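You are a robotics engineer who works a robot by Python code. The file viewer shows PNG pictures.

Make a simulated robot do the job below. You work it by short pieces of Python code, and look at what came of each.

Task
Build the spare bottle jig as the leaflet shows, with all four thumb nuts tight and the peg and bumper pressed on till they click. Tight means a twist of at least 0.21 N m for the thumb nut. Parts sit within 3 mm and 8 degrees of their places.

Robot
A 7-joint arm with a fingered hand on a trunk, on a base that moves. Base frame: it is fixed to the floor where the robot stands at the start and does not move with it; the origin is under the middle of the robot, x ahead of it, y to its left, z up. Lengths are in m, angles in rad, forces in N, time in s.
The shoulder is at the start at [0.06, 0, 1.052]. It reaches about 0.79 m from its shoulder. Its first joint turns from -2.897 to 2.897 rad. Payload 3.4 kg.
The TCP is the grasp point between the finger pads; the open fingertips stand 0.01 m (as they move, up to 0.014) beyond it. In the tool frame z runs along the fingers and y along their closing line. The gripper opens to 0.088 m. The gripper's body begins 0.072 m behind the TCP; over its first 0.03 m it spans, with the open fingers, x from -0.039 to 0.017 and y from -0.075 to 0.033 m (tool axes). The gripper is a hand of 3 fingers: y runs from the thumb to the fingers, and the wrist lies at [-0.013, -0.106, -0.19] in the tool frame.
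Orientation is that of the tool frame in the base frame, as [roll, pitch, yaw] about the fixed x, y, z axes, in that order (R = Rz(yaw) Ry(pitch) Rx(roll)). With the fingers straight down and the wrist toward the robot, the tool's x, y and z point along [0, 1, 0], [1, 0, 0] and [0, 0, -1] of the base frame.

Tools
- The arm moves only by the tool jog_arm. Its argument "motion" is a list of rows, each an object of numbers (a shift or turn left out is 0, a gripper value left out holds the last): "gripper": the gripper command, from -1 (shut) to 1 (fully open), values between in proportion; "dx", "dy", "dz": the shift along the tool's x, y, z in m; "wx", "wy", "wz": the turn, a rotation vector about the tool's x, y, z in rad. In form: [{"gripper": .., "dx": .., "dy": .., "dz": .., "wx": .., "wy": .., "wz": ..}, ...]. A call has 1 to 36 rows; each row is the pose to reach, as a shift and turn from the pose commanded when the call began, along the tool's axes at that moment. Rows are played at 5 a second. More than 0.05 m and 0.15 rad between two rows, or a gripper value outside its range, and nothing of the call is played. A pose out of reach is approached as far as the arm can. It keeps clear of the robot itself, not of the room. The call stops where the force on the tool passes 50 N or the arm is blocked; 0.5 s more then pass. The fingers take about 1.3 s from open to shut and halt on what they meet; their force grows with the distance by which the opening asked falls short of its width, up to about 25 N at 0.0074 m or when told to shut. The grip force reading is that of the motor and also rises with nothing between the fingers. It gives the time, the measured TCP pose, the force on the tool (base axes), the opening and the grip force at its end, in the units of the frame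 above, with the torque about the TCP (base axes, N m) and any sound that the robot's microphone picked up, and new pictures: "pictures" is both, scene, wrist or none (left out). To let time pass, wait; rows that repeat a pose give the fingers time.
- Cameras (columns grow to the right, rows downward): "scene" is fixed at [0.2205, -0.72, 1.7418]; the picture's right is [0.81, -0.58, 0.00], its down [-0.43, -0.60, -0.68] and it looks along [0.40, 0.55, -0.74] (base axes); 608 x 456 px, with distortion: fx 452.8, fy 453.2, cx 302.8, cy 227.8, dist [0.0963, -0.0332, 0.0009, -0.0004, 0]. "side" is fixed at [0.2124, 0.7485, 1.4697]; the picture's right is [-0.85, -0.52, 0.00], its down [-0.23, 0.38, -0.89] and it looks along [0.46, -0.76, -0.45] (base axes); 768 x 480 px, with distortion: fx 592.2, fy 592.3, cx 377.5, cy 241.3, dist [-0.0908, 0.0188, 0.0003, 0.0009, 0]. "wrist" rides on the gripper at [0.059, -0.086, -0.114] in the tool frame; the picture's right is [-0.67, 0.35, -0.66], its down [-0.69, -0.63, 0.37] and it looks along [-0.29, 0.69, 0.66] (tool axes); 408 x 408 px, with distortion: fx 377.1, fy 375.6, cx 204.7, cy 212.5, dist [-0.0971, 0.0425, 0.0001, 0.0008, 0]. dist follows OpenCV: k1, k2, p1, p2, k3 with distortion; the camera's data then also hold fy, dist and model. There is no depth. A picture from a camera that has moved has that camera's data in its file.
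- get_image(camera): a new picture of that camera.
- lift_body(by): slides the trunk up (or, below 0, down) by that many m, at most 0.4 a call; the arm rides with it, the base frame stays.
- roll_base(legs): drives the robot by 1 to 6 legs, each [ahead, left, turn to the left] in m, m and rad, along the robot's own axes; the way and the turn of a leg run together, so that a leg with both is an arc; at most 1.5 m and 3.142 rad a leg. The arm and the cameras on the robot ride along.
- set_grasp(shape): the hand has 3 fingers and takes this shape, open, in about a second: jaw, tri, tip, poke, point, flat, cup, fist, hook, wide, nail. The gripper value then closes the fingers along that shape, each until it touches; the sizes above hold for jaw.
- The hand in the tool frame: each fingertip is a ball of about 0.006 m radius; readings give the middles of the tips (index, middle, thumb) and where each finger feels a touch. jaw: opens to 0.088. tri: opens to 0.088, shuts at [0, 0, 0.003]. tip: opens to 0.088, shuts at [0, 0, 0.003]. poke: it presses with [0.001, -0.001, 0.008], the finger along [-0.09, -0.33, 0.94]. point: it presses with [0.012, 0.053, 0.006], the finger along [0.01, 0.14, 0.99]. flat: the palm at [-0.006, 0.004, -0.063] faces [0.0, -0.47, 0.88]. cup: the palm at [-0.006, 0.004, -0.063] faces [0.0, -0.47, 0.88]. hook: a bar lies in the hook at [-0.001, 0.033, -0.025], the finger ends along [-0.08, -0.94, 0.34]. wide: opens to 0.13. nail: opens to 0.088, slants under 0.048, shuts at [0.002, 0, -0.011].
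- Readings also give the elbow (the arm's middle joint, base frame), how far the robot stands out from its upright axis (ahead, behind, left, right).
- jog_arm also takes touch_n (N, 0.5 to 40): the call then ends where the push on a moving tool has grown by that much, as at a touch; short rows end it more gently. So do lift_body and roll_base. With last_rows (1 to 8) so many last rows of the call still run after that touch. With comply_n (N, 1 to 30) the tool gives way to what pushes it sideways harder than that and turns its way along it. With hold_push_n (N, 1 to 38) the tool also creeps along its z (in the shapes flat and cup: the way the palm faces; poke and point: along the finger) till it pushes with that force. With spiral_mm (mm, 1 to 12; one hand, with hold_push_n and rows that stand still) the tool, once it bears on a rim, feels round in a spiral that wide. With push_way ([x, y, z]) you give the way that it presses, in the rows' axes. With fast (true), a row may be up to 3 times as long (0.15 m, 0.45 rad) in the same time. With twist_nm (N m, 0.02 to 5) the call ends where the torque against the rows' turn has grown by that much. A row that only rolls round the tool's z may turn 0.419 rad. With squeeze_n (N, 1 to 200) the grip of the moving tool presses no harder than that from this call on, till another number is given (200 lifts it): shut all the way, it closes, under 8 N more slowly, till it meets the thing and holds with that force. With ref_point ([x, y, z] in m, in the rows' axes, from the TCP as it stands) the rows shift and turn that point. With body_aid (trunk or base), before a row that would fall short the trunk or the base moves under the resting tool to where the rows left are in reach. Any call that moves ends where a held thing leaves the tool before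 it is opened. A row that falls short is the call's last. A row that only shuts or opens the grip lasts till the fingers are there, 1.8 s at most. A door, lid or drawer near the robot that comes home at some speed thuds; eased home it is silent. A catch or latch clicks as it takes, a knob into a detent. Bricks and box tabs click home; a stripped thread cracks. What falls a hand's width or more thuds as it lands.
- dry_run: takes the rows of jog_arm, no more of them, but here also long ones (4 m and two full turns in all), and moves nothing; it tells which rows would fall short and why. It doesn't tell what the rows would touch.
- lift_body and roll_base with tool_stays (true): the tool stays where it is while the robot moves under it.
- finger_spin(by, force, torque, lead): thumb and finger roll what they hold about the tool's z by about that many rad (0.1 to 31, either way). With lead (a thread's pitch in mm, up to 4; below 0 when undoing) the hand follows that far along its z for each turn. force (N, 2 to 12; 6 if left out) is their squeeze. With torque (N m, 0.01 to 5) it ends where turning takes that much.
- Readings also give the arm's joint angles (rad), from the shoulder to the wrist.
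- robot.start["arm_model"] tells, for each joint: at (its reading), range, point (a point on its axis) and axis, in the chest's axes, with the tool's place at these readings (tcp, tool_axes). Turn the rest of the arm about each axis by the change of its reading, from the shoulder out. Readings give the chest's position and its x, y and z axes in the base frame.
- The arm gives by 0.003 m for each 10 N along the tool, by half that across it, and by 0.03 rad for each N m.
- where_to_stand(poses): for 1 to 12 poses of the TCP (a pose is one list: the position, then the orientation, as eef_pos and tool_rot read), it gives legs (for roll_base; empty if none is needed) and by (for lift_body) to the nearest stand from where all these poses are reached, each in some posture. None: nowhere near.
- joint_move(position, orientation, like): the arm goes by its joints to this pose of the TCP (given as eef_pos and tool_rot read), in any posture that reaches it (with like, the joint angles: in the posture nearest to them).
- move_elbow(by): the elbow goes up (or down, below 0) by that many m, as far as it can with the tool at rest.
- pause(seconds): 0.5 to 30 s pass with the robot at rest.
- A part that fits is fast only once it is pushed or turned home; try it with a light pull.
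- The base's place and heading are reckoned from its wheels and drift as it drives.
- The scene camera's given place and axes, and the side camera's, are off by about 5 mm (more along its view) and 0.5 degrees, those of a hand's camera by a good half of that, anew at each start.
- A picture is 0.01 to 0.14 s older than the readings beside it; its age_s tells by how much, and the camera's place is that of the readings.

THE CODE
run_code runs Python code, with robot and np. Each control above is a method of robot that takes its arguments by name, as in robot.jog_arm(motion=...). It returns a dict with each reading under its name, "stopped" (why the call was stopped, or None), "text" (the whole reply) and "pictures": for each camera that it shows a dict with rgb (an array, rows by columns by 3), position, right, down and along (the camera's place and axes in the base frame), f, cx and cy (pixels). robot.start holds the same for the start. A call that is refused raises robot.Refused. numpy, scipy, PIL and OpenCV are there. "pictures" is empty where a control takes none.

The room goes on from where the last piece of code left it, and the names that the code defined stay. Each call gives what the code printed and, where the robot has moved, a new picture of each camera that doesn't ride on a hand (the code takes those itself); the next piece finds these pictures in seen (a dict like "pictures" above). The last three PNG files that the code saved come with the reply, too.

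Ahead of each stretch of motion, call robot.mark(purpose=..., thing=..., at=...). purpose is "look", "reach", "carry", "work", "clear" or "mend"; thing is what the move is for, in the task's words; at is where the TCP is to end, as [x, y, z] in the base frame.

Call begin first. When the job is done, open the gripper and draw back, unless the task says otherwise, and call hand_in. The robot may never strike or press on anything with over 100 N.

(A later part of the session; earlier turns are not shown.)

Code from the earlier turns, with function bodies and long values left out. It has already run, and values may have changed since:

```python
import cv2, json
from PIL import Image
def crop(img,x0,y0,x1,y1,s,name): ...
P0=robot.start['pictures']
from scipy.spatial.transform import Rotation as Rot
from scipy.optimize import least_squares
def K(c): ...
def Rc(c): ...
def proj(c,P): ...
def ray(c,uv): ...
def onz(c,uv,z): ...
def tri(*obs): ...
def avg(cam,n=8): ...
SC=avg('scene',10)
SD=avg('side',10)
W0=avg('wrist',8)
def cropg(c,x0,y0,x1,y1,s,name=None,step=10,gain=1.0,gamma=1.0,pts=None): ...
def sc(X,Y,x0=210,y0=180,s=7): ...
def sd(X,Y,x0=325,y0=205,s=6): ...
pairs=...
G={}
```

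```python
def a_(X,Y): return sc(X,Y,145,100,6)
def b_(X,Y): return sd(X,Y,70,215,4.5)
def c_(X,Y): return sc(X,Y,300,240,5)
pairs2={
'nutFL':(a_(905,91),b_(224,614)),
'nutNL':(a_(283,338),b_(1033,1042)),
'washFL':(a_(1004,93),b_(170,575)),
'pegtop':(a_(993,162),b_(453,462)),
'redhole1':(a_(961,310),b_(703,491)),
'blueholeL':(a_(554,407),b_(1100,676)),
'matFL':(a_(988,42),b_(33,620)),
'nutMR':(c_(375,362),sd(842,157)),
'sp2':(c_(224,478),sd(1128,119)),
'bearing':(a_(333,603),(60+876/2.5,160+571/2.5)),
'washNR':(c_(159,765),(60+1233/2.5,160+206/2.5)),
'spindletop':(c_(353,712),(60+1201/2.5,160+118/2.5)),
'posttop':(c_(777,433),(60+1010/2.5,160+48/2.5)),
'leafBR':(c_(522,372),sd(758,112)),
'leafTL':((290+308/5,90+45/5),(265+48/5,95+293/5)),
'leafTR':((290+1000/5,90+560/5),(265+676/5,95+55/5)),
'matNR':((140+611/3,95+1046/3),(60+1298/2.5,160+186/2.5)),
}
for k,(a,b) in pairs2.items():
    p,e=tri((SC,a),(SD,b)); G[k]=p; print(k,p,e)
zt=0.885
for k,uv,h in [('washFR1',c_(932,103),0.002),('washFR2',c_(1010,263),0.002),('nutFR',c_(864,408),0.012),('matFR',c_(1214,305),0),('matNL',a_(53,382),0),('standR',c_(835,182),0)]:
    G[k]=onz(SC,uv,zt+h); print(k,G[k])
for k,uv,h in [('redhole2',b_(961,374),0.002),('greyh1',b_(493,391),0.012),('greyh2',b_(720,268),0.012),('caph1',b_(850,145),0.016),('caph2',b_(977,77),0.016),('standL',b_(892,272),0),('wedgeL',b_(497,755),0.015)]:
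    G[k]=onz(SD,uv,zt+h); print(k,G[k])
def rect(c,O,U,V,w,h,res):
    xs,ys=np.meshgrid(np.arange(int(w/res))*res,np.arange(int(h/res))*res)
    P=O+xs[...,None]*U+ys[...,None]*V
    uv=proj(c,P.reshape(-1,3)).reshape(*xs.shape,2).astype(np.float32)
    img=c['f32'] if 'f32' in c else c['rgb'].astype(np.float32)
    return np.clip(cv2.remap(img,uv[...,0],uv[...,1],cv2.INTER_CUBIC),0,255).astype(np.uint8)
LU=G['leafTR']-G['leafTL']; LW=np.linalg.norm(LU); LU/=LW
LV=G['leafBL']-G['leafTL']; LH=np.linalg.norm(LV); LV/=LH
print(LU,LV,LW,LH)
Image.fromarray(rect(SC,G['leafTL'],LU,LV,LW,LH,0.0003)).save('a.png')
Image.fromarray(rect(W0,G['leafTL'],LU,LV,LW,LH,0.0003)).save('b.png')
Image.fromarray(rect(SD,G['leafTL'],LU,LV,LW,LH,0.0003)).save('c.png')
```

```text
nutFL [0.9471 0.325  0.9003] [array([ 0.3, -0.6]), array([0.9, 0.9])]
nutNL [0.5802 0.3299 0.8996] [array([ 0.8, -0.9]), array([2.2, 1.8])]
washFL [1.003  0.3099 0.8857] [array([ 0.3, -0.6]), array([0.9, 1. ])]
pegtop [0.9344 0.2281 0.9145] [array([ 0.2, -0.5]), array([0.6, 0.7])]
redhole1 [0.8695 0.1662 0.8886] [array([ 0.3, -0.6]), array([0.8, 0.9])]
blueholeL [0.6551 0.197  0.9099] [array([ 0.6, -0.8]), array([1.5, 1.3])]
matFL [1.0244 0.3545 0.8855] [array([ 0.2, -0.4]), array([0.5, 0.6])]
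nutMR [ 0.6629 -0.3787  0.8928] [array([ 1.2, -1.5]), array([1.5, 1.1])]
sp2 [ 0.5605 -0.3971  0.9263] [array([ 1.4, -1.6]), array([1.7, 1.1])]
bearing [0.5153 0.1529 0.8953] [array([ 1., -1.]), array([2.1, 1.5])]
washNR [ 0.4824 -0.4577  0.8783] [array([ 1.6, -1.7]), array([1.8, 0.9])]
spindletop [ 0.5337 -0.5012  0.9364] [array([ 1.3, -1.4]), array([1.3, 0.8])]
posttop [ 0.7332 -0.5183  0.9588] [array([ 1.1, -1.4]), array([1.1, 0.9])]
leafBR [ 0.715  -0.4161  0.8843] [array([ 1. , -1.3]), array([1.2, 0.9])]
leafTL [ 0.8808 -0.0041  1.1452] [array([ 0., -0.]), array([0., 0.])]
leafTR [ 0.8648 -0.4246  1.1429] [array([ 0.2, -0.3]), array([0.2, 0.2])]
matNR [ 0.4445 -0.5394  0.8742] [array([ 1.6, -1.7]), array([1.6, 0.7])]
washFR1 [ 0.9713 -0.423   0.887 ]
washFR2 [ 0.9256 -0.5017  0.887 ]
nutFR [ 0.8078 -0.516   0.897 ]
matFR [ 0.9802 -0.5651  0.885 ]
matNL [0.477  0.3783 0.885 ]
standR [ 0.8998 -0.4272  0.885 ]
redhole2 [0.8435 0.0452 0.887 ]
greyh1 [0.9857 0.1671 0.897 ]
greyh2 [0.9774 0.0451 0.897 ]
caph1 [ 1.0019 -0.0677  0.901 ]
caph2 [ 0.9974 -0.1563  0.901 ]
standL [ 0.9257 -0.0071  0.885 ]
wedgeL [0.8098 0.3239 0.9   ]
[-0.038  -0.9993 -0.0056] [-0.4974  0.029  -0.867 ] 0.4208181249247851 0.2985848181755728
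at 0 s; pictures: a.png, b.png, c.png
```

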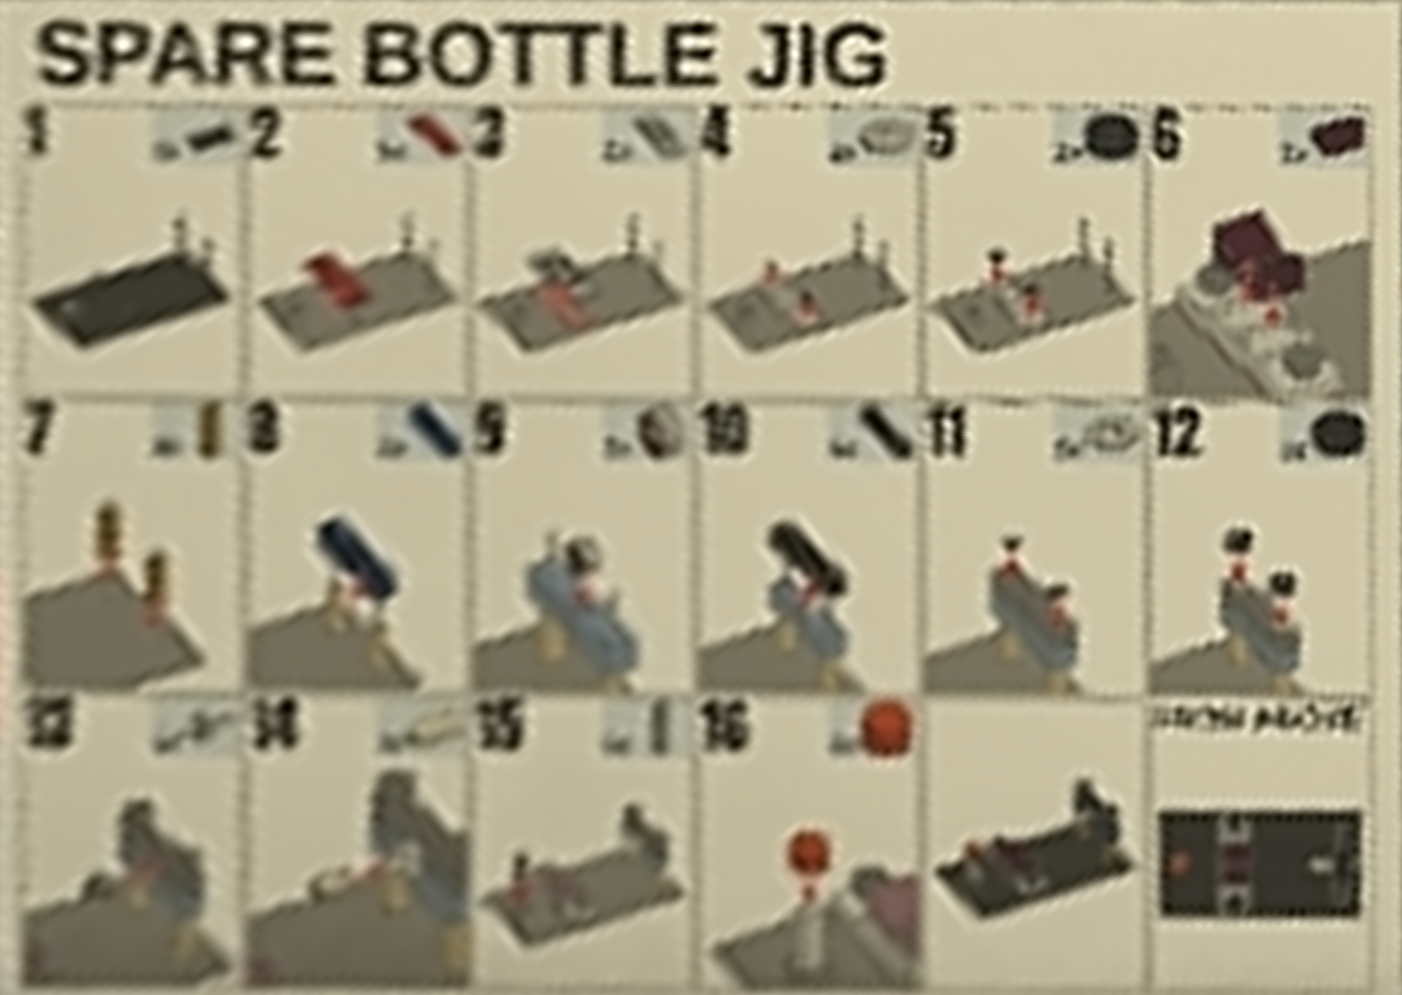

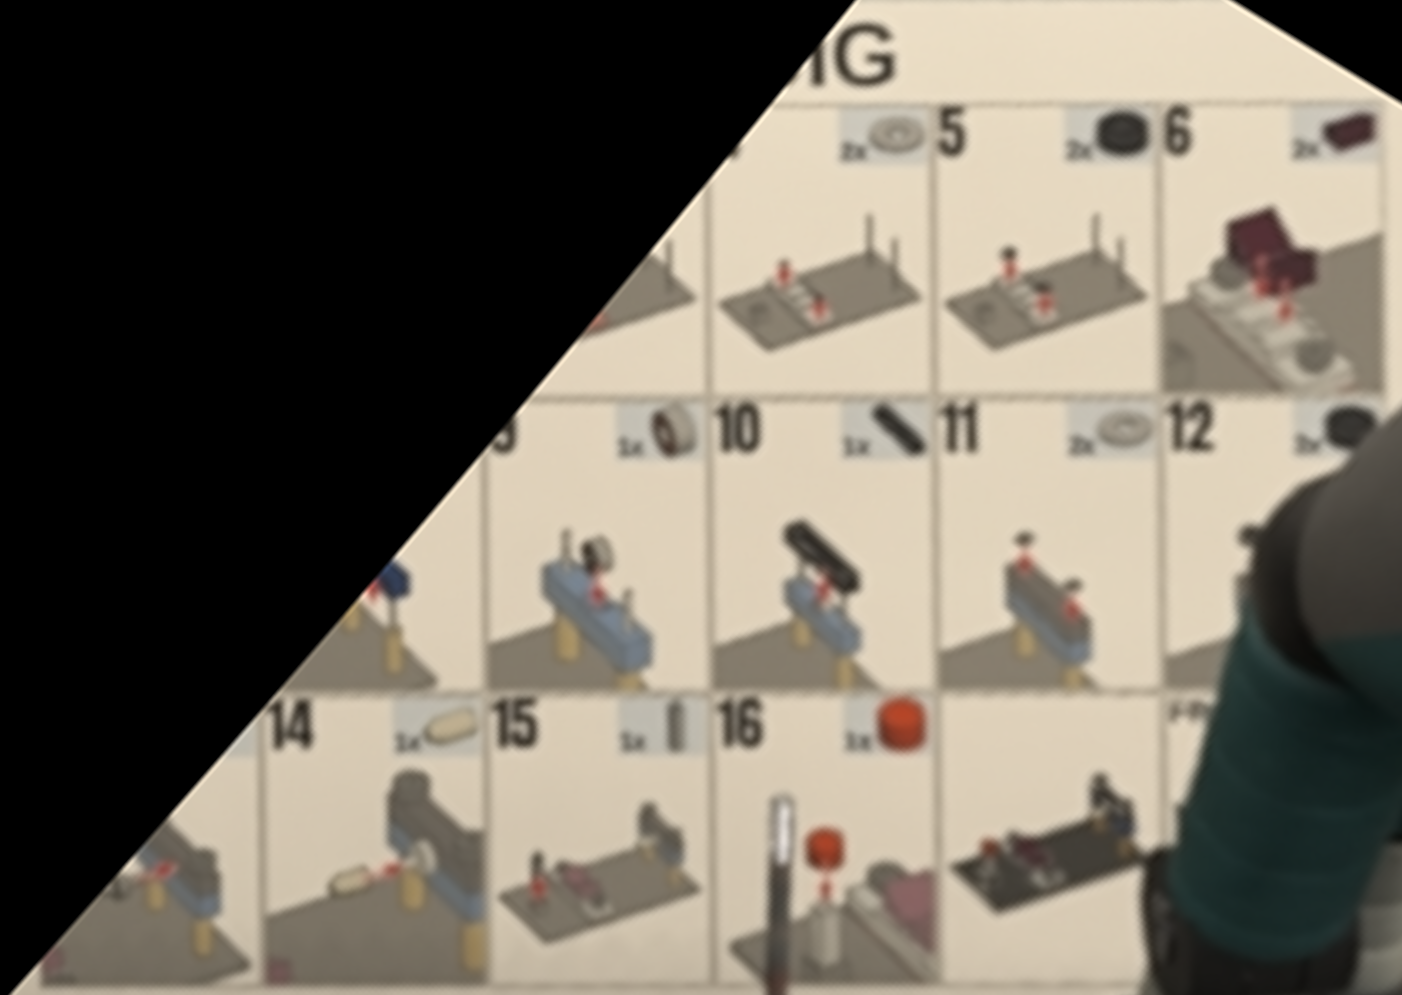

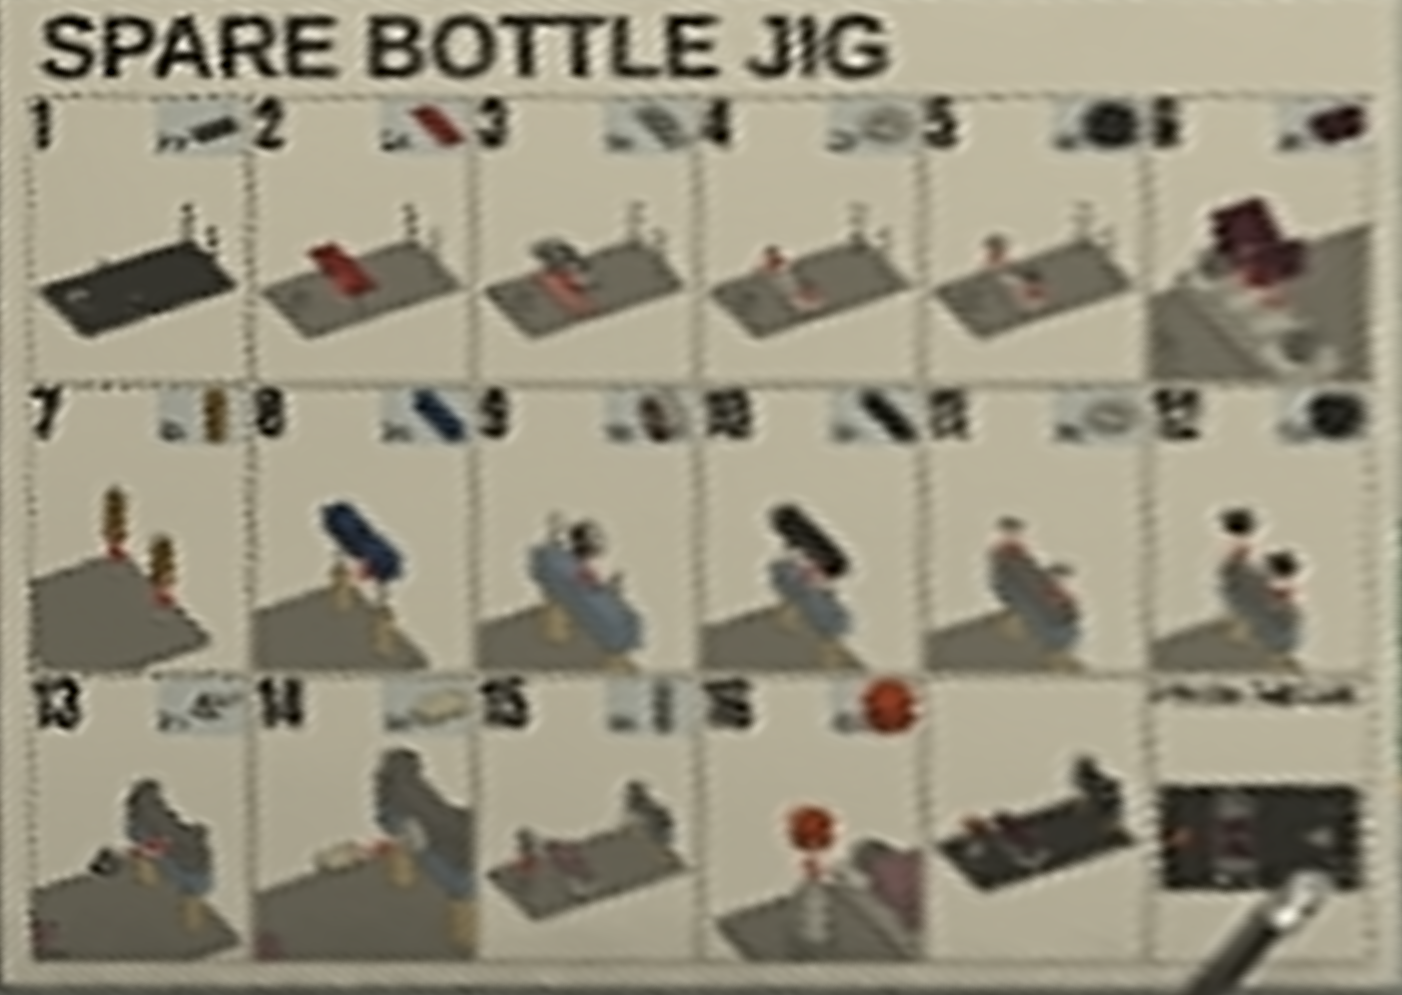

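```python
cropg(SC,0,0,608,456,2.2,'a.png',step=50,gamma=0.6)
cropg(SD,0,0,768,480,1.8,'b.png',step=50,gamma=0.6);
for p in [[1.0,0.31,0.889],[1.0,-0.11,0.89],[0.97,-0.42,0.889],[0.98,0.106,0.89],[0.856,0.106,0.89],[0.61,-0.04,0.9],[0.926,-0.5,0.889]]:
    r=robot.where_to_stand(poses=[p+[-np.pi,0,np.pi/2]])
    print(p,r['text'])
```

```text
[1.0, 0.31, 0.889] legs: None
by: None
[1.0, -0.11, 0.89] legs: None
by: None
[0.97, -0.42, 0.889] legs: None
by: None
[0.98, 0.106, 0.89] legs: None
by: None
[0.856, 0.106, 0.89] legs: [[0.15, 0.075, 0.0]]
by: 0.0
[0.61, -0.04, 0.9] legs: []
by: 0.0
[0.926, -0.5, 0.889] legs: [[0.6, -1.05, 0.0], [0.0, 0.0, 1.571]]
by: 0.0
at 0 s; pictures: scene, side, a.png, b.png
```

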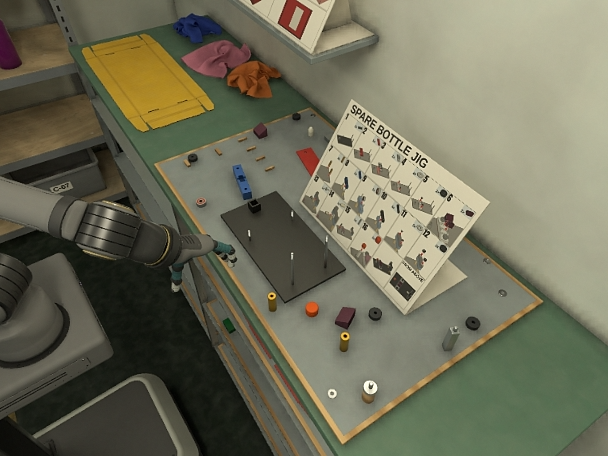

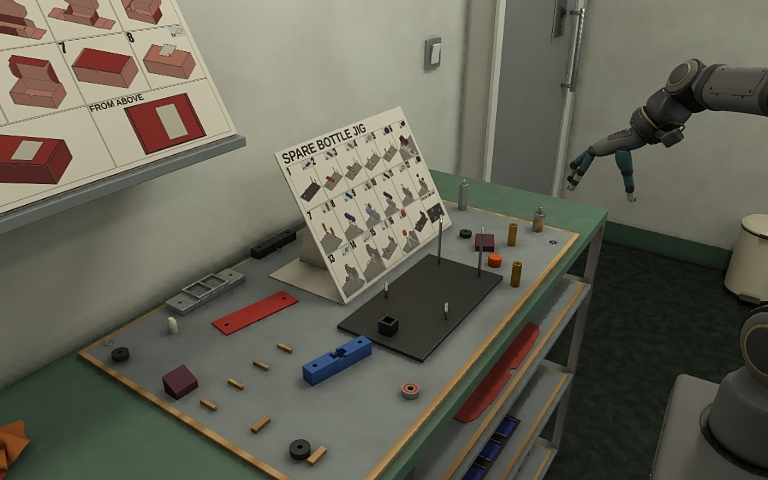

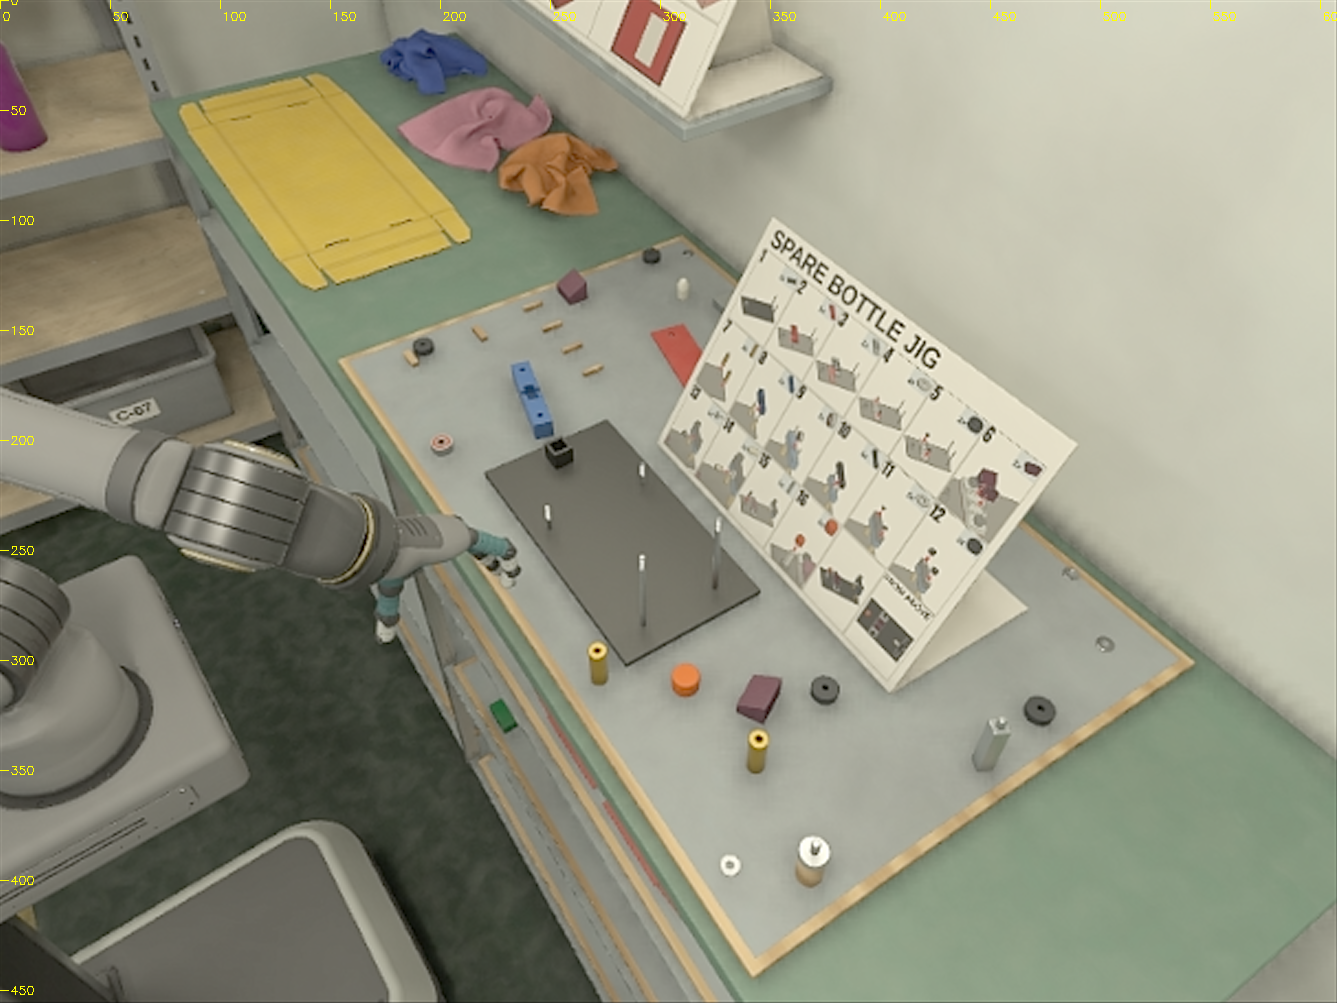

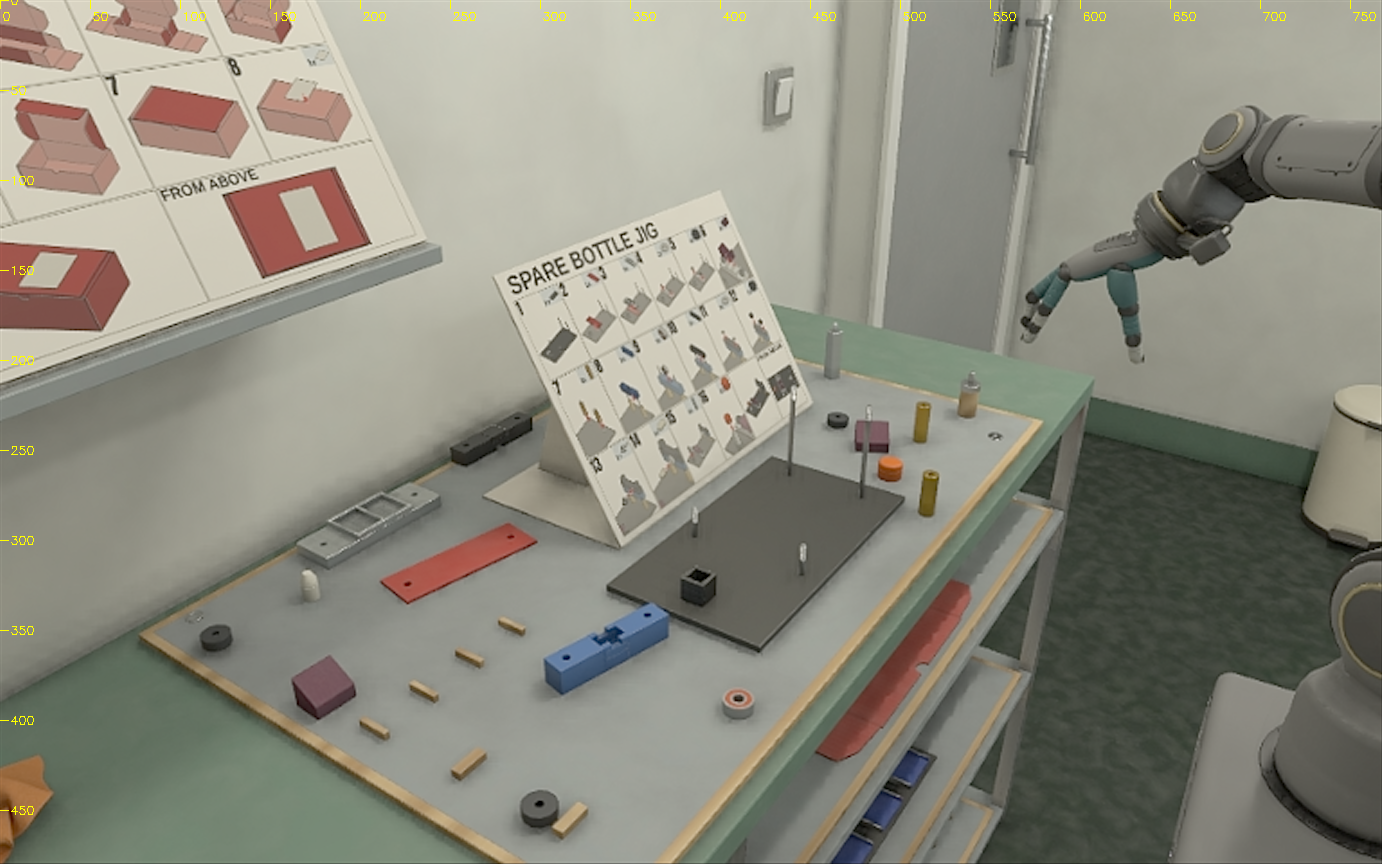

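```python
AM=robot.start['arm_model']
q0=np.array(AM['at']); QR=np.array(AM['range']); JP=np.array(AM['point']); JA=np.array(AM['axis']); JA/=np.linalg.norm(JA,axis=1,keepdims=True)
T0=np.eye(4); T0[:3,:3]=Rot.from_matrix(np.array(AM['tool_axes']).T).as_matrix(); T0[:3,3]=AM['tcp']
def rodr(a,t):
    Kx=np.array([[0,-a[2],a[1]],[a[2],0,-a[0]],[-a[1],a[0],0]]); return np.eye(3)+np.sin(t)*Kx+(1-np.cos(t))*Kx@Kx
def fk(q,full=False):
    T=np.eye(4); pts=[]; axs=[]
    for i in range(7):
        pts.append(T[:3,:3]@JP[i]+T[:3,3]); axs.append(T[:3,:3]@JA[i])
        R=rodr(JA[i],q[i]-q0[i]); E=np.eye(4); E[:3,:3]=R; E[:3,3]=JP[i]-R@JP[i]; T=T@E
    T=T@T0
    return (T,np.array(pts),np.array(axs)) if full else T
T,p,a=fk(np.zeros(7),True); print(T);print(p);print(a)
cropg(SD,440,190,640,480,4,'a.png',step=20,gamma=0.55)
cropg(SC,100,150,360,456,4,'b.png',step=20,gamma=0.55);
for z in (0.15,0.2,0.25,0.3,0.35): print(z,onz(SC,(345/2.2,822/2.2),z),onz(SC,(440/2.2,1000/2.2),z))
print('platform',tri((SC,(246/2.2,775/2.2)),(SD,(1222/1.8,676/1.8))))
```

```text
[[ 0.0002 -0.7981  0.6025  0.0909]
 [ 1.     -0.     -0.0004  0.0123]
 [ 0.0003  0.6025  0.7981  0.7865]
 [ 0.      0.      0.      1.    ]]
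[[ 0.0606 -0.0002 -0.1532]
 [ 0.0607 -0.0002  0.0003]
 [ 0.0607 -0.0003  0.0784]
 [ 0.0951 -0.0003  0.2606]
 [ 0.0609 -0.0003  0.36  ]
 [ 0.0611 -0.0004  0.5712]
 [ 0.0611 -0.0004  0.6412]]
[[-0.0006  0.0002 -1.    ]
 [ 0.0001  1.      0.0002]
 [ 0.0007 -0.0002  1.    ]
 [ 0.0001  1.      0.0002]
 [ 0.0007 -0.0002  1.    ]
 [ 0.0002  1.      0.0002]
 [ 0.0009 -0.0002  1.    ]]
0.15 [0.2255 0.1935 0.15  ] [ 0.2298 -0.1423  0.15  ]
0.2 [0.2254 0.1649 0.2   ] [ 0.2296 -0.1604  0.2   ]
0.25 [0.2252 0.1362 0.25  ] [ 0.2293 -0.1786  0.25  ]
0.3 [0.225  0.1075 0.3   ] [ 0.229  -0.1967  0.3   ]
0.35 [0.2249 0.0788 0.35  ] [ 0.2287 -0.2149  0.35  ]
platform (array([ 0.1739, -0.1207,  0.8676]), [array([ 2.7, -1.4]), array([3.6, 0.9])])
at 0 s; pictures: a.png, b.png
```

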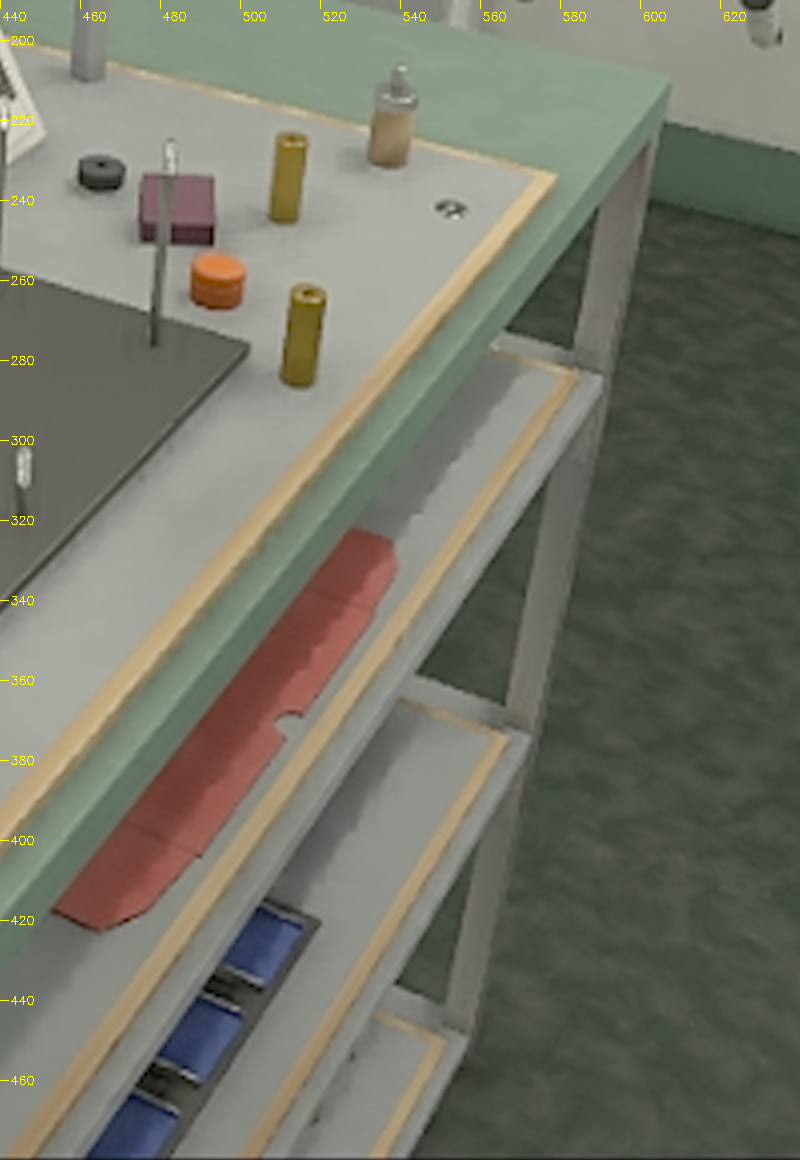

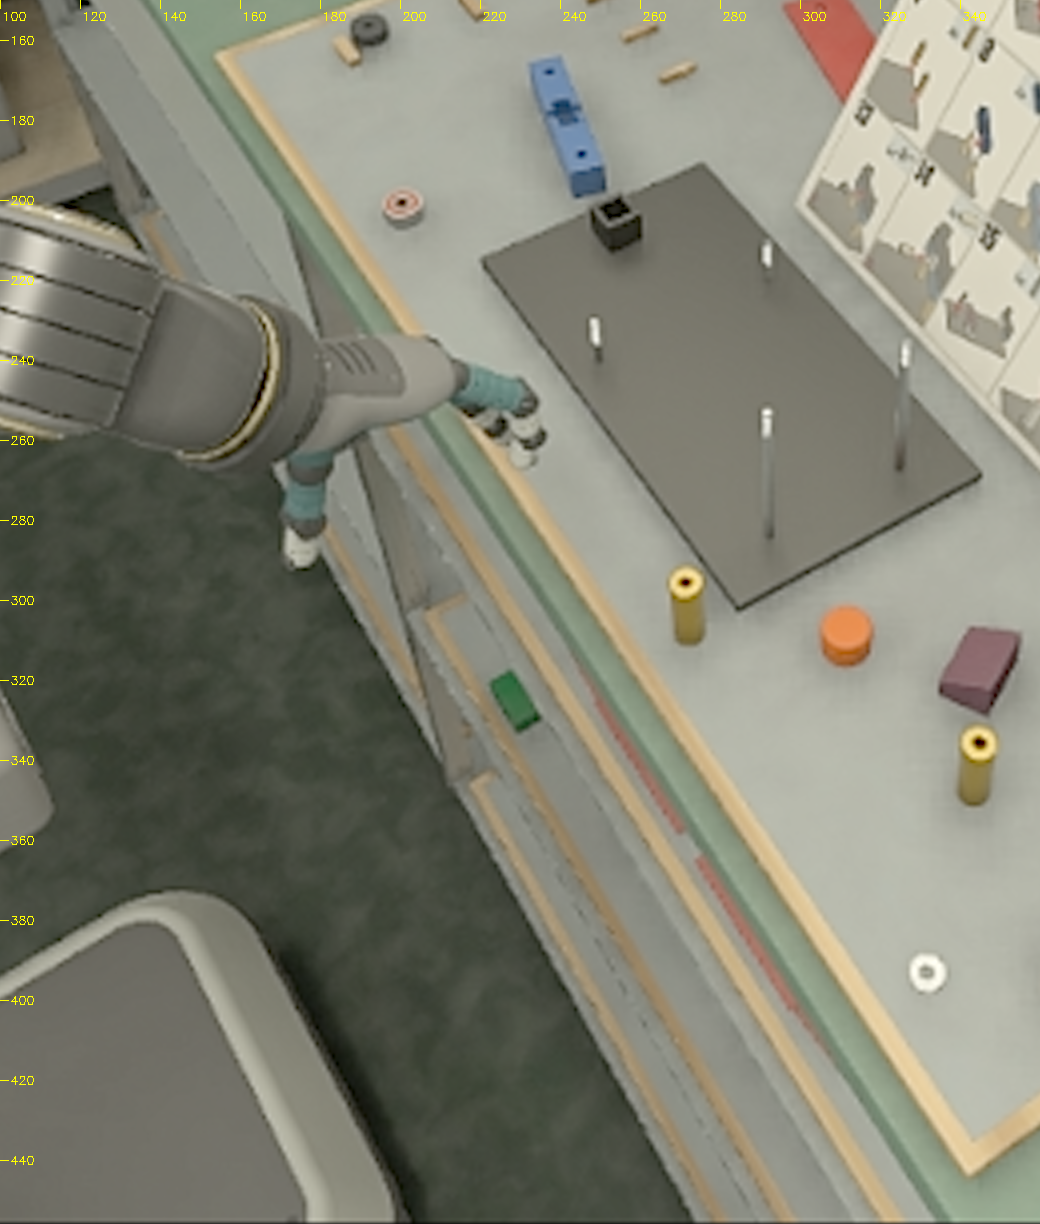

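```python
names=['s1top','s2top','s2bot','l1top','l1bot','l2top','l2bot','sp1','bump','c_fr','leafBL','leafTR']
pts=proj(W0,[G[k] for k in names]); print(dict(zip(names,pts.round(1).tolist())))
cropg(W0,0,0,240,270,4.5,'a.png',step=20,pts=pts,gamma=0.8)
def pose(r):
    T=np.eye(4); T[:3,:3]=Rot.from_euler('xyz',r['tool_rot']).as_matrix(); T[:3,3]=r['eef_pos']; return T
Ts=pose(robot.start); tips=np.array(robot.start['fingertips'])@Ts[:3,:3].T+Ts[:3,3]
print(tips,proj(SC,tips),proj(SD,tips),proj(W0,tips))
cropg(SC,160,235,250,305,10,'b.png',pts=proj(SC,tips),gamma=0.8)
cropg(SD,555,150,650,215,10,'c.png',pts=proj(SD,tips),gamma=0.8);
print(np.linalg.inv(Ts)@np.r_[W0['position'],1], Rc(W0)@Ts[:3,:3])
```

```text
{'s1top': [9.2, 45.8], 's2top': [86.9, 17.8], 's2bot': [74.8, 37.9], 'l1top': [182.4, 132.4], 'l1bot': [123.1, 183.1], 'l2top': [216.2, 97.4], 'l2bot': [160.1, 146.1], 'sp1': [124.1, 221.8], 'bump': [174.1, 228.2], 'c_fr': [186.8, 148.9], 'leafBL': [70.8, -2.0], 'leafTR': [425.2, 95.7]}
[[ 0.409  -0.2268  1.1037]
 [ 0.4102 -0.2411  1.1021]
 [ 0.3101 -0.2319  1.1054]] [[227.2693 258.9679]
 [231.9445 264.3256]
 [176.8675 287.3053]] [[576.0759 187.596 ]
 [577.3549 185.7618]
 [636.5934 197.4891]] [[215.1622 200.2094]
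 [232.5159 219.6344]
 [126.0516 399.0247]]
[ 0.0574 -0.0848 -0.1137  1.    ] [[-0.6686  0.3474 -0.6575]
 [-0.6863 -0.6287  0.3657]
 [-0.2863  0.6958  0.6587]]
at 0 s; pictures: a.png, b.png, c.png
```

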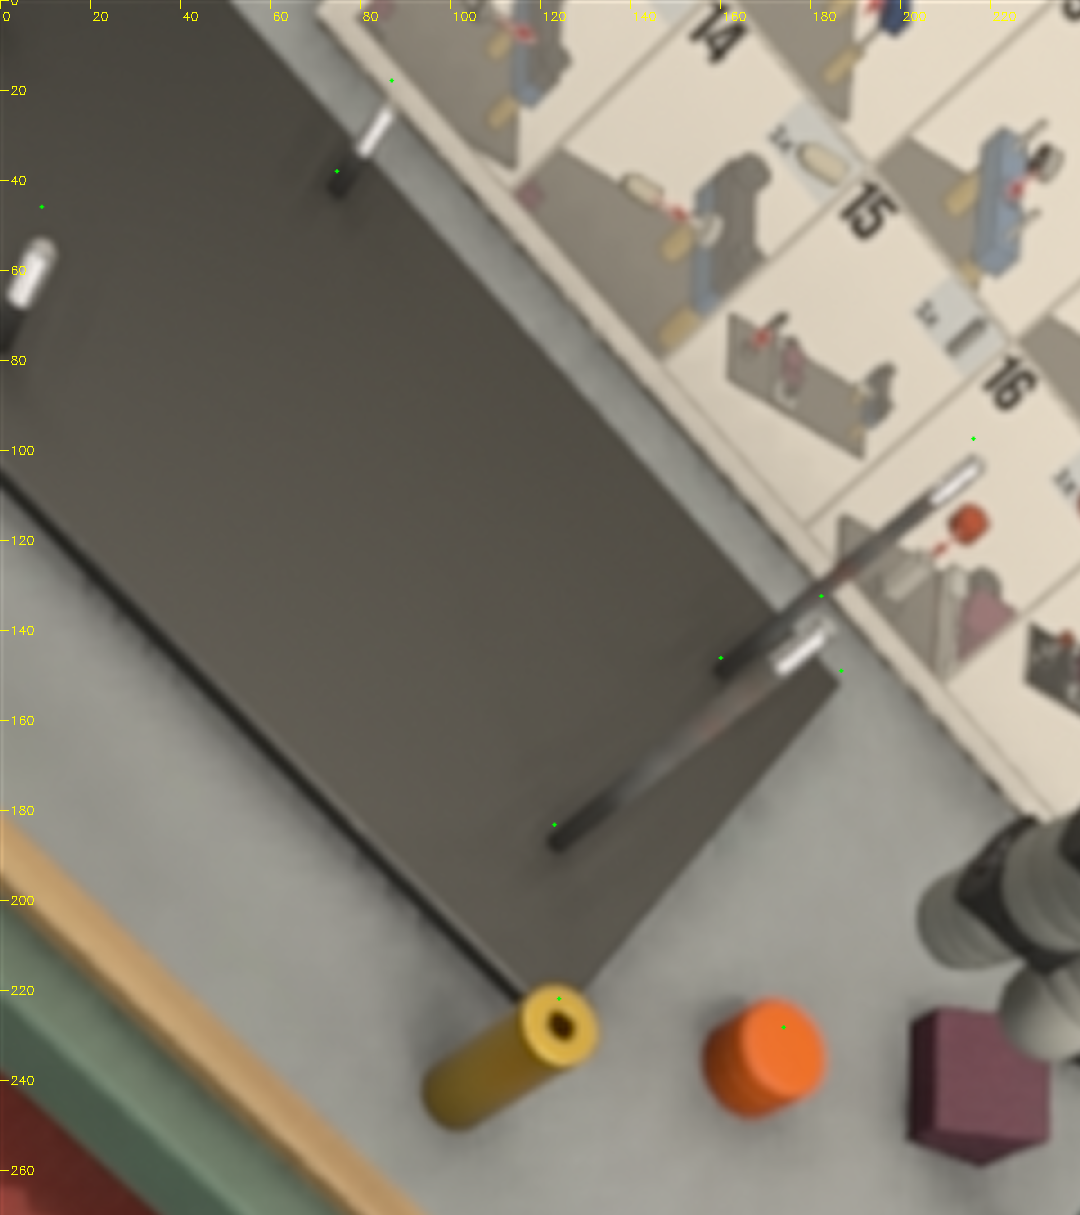

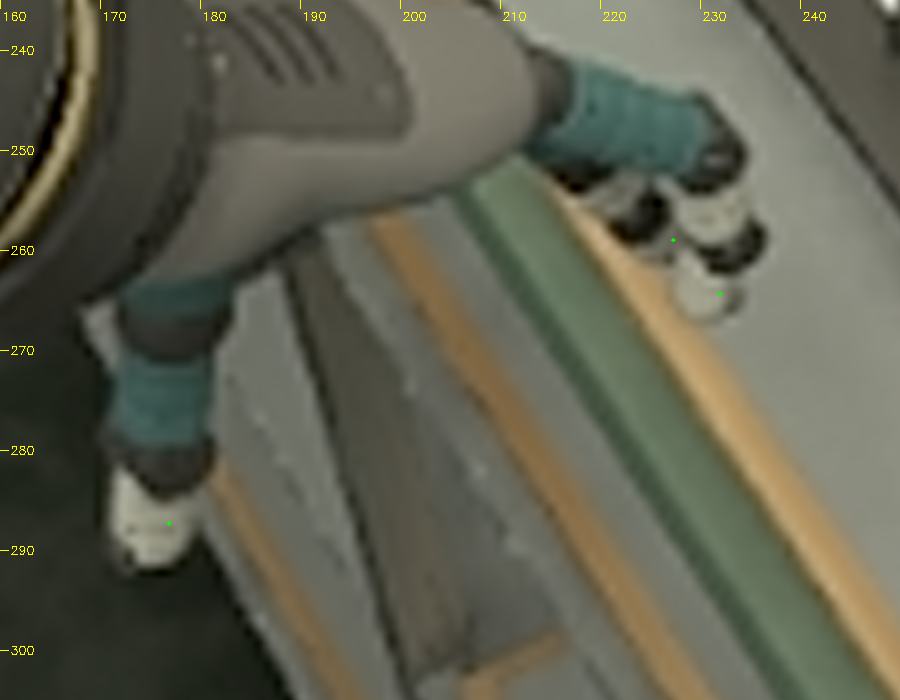

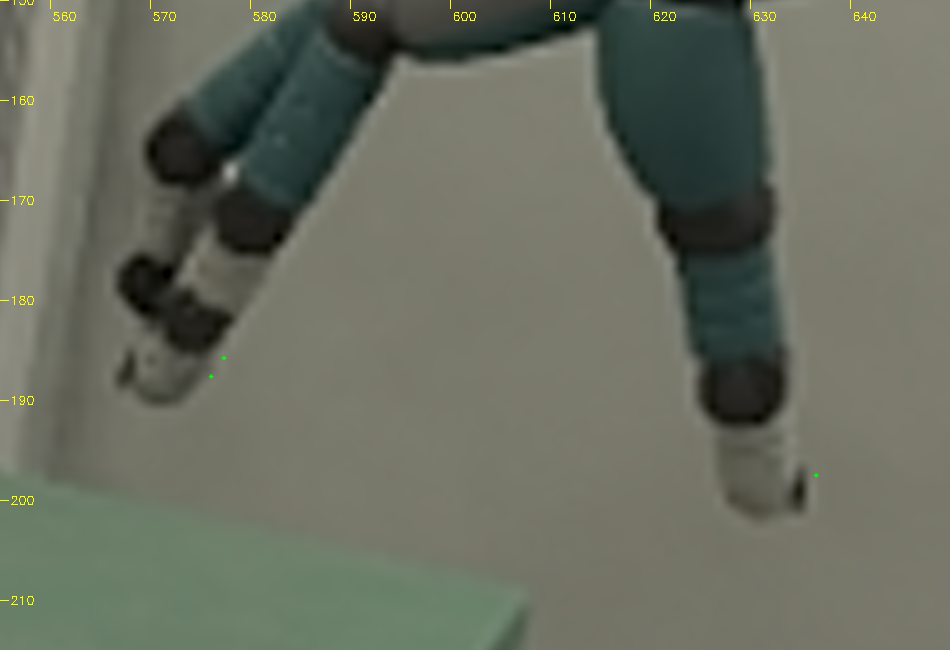

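```python
def adj(c,x):
    c=dict(c); R=Rc(c)@Rot.from_rotvec(x[3:6]).as_matrix().T
    c['position']=np.array(c['position'])+x[:3]; c['right'],c['down'],c['along']=R; return c
wobs={'s1top':(40,250),'s2top':(386,112),'s2bot':(337,187),'l1top':(822,632),'l1bot':(557,843),'l2top':(976,465),'l2bot':(722,670),'sp1':(560,1025),'bump':(783,1050),'c_fr':(840,682),'leafBL':(316,12)}
allp={**pairs,**pairs2}; nm=list(allp)
def res(x):
    cs=adj(SC,x[:6]); cd=adj(SD,x[6:12]); cw=adj(W0,x[12:18]); P=dict(zip(nm,x[18:].reshape(-1,3)))
    r=[x[:3]/0.005,x[3:6]/0.007,x[6:9]/0.005,x[9:12]/0.007,x[12:15]/0.002,x[15:18]/0.004]
    A=np.array([P[k] for k in nm])
    r.append(((proj(cs,A)-np.array([allp[k][0] for k in nm]))/0.4).ravel())
    r.append(((proj(cd,A)-np.array([allp[k][1] for k in nm]))/0.4).ravel())
    r.append(((proj(cw,[P[k] for k in wobs])-np.array(list(wobs.values()))/4.5)/0.7).ravel())
    r.append(((proj(cs,tips[1:])-[[230.7,264.5],[175,288.2]])/0.7).ravel())
    r.append(((proj(cd,tips[[0,2]])-[[571.2,186.6],[631.2,198.0]])/0.7).ravel())
    r.append(((proj(cw,tips[:2])-[[214.2,204.9],[232.9,224.9]])/2.5).ravel())
    for grp in (['c_nl','c_fl','c_fr','c_nr','s1bot','s2bot','l1bot','l2bot'],['matFL','matNR'],['nutFL','nutNL','nutMR'],['washFL','washNR'],['sp1','sp2'],['l1top','l2top'],['leafTL','leafTR'],['leafBL','leafBR']):
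        z=np.array([P[k][2] for k in grp]); r.append((z-z.mean())/0.0006)
    for k in ('s1','s2','l1','l2'): r.append((P[k+'top']-P[k+'bot'])[:2]/0.0007)
    return np.concatenate(r)
x0=np.r_[np.zeros(18),np.array([G[k] for k in nm]).ravel()]
s=least_squares(res,x0,loss='soft_l1'); print(s.cost,s.x[:18].reshape(3,6))
XS,XD,XW=s.x[:6],s.x[6:12],s.x[12:18]
SC0,SD0=SC,SD
SCa=adj(SC,XS); SDa=adj(SD,XD); W0a=adj(W0,XW)
G=dict(zip(nm,s.x[18:].reshape(-1,3)))
for k in nm: print(k,G[k])
zt=G['matFL'][2]
for k,uv,h in [('washFR1',c_(932,103),0.002),('washFR2',c_(1010,263),0.002),('nutFR',c_(864,408),0.012),('matFR',c_(1214,305),0),('matNL',a_(53,382),0),('standR',c_(835,182),0),('bench1',(141,149.5),0),('bench2',(337,455),0)]:
    G[k]=onz(SCa,uv,zt+h); print(k,G[k])
for k,uv,h in [('redhole2',b_(961,374),0.002),('greyh1',b_(493,391),0.012),('greyh2',b_(720,268),0.012),('caph1',b_(850,145),0.016),('caph2',b_(977,77),0.016),('standL',b_(892,272),0),('wedgeL',b_(497,755),0.015),('benchR',(607.5,209.3),0)]:
    G[k]=onz(SDa,uv,zt+h); print(k,G[k])
print('shelf',tri((SCa,(684/2.2,125/2.2)),(SDa,(442/1.8,247/1.8))))
```

```text
24.36992470119013 [[ 0.0033  0.0061 -0.0063 -0.0024  0.0002 -0.001 ]
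 [-0.0075  0.0022  0.0025 -0.0007  0.005   0.001 ]
 [ 0.0016  0.0017  0.0017  0.0019  0.0018 -0.0022]]
c_nl [0.5315 0.0762 0.8891]
c_fl [0.6984 0.0692 0.8894]
c_fr [ 0.6843 -0.2483  0.8893]
c_nr [ 0.5172 -0.2407  0.8891]
s1top [ 0.548  -0.0433  0.925 ]
s1bot [ 0.548  -0.0435  0.8895]
s2top [ 0.6713 -0.0491  0.9239]
s2bot [ 0.6714 -0.0491  0.8897]
l1top [ 0.5578 -0.2135  0.9996]
l1bot [ 0.5576 -0.2137  0.8894]
l2top [ 0.6471 -0.2176  0.9996]
l2bot [ 0.6471 -0.2178  0.8896]
sp1 [ 0.4896 -0.2344  0.9284]
bump [ 0.5541 -0.2915  0.8983]
sock [0.6142 0.0407 0.9147]
bluehole [0.6276 0.1073 0.9062]
leafBL [0.7293 0.0018 0.8847]
nutFL [0.9469 0.323  0.8942]
nutNL [0.5787 0.3265 0.8941]
washFL [1.0025 0.3083 0.8801]
pegtop [0.933  0.2257 0.9093]
redhole1 [0.8675 0.1634 0.8841]
blueholeL [0.6531 0.1933 0.9059]
matFL [1.0246 0.3529 0.8783]
nutMR [ 0.658  -0.3794  0.8941]
sp2 [ 0.556  -0.3977  0.9282]
bearing [0.5125 0.1489 0.8921]
washNR [ 0.4783 -0.4574  0.8804]
spindletop [ 0.5293 -0.5005  0.939 ]
posttop [ 0.7275 -0.5175  0.9603]
leafBR [ 0.7101 -0.4164  0.885 ]
leafTL [ 0.8779 -0.0072  1.1427]
leafTR [ 0.8593 -0.4246  1.1429]
matNR [ 0.4404 -0.5381  0.878 ]
washFR1 [ 0.9744 -0.4199  0.8803]
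washFR2 [ 0.9288 -0.4984  0.8803]
nutFR [ 0.8111 -0.5125  0.8903]
matFR [ 0.9835 -0.5618  0.8783]
matNL [0.4806 0.3792 0.8783]
standR [ 0.9029 -0.4239  0.8783]
bench1 [0.4769 0.4623 0.8783]
bench2 [ 0.42   -0.5455  0.8783]
redhole2 [0.8409 0.0398 0.8803]
greyh1 [0.9836 0.1639 0.8903]
greyh2 [0.9756 0.0405 0.8903]
caph1 [ 1.0004 -0.0734  0.8943]
caph2 [ 0.9961 -0.1631  0.8943]
standL [ 0.9235 -0.0125  0.8783]
wedgeL [0.8067 0.3216 0.8933]
benchR [ 0.4137 -0.7227  0.8783]
shelf (array([0.8379, 0.1038, 1.2096]), [array([-0.4,  1.2]), array([-1. , -1.5])])
at 0 s; pictures: none, as the robot has not moved
```

```python
import time
def xf(y): return 0.445+0.0436*y
zs=np.arange(0.0,0.89,0.02)
L1=np.array([[xf(-0.7227),-0.7227,z] for z in zs])
cropg(SDa,480,190,640,480,3.5,'a.png',step=20,gamma=0.55,pts=proj(SDa,L1))
L2=np.array([[xf(y),y,z] for z in (0.0,0.12,0.878) for y in np.arange(-0.7,1.0,0.03)])
cropg(SCa,60,30,360,456,2.6,'b.png',step=20,gamma=0.55,pts=proj(SCa,L2));
for uv in [(590,284),(572.5,373),(556.5,449.5)]:
    d=ray(SDa,uv)[0]; t=(-0.7227-SDa['position'][1])/d[1]; print(SDa['position']+t*d)
```

```text
[ 0.4216 -0.7227  0.6549]
[ 0.4208 -0.7227  0.3485]
[ 0.4207 -0.7227  0.0348]
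at 0 s; pictures: a.png, b.png
```

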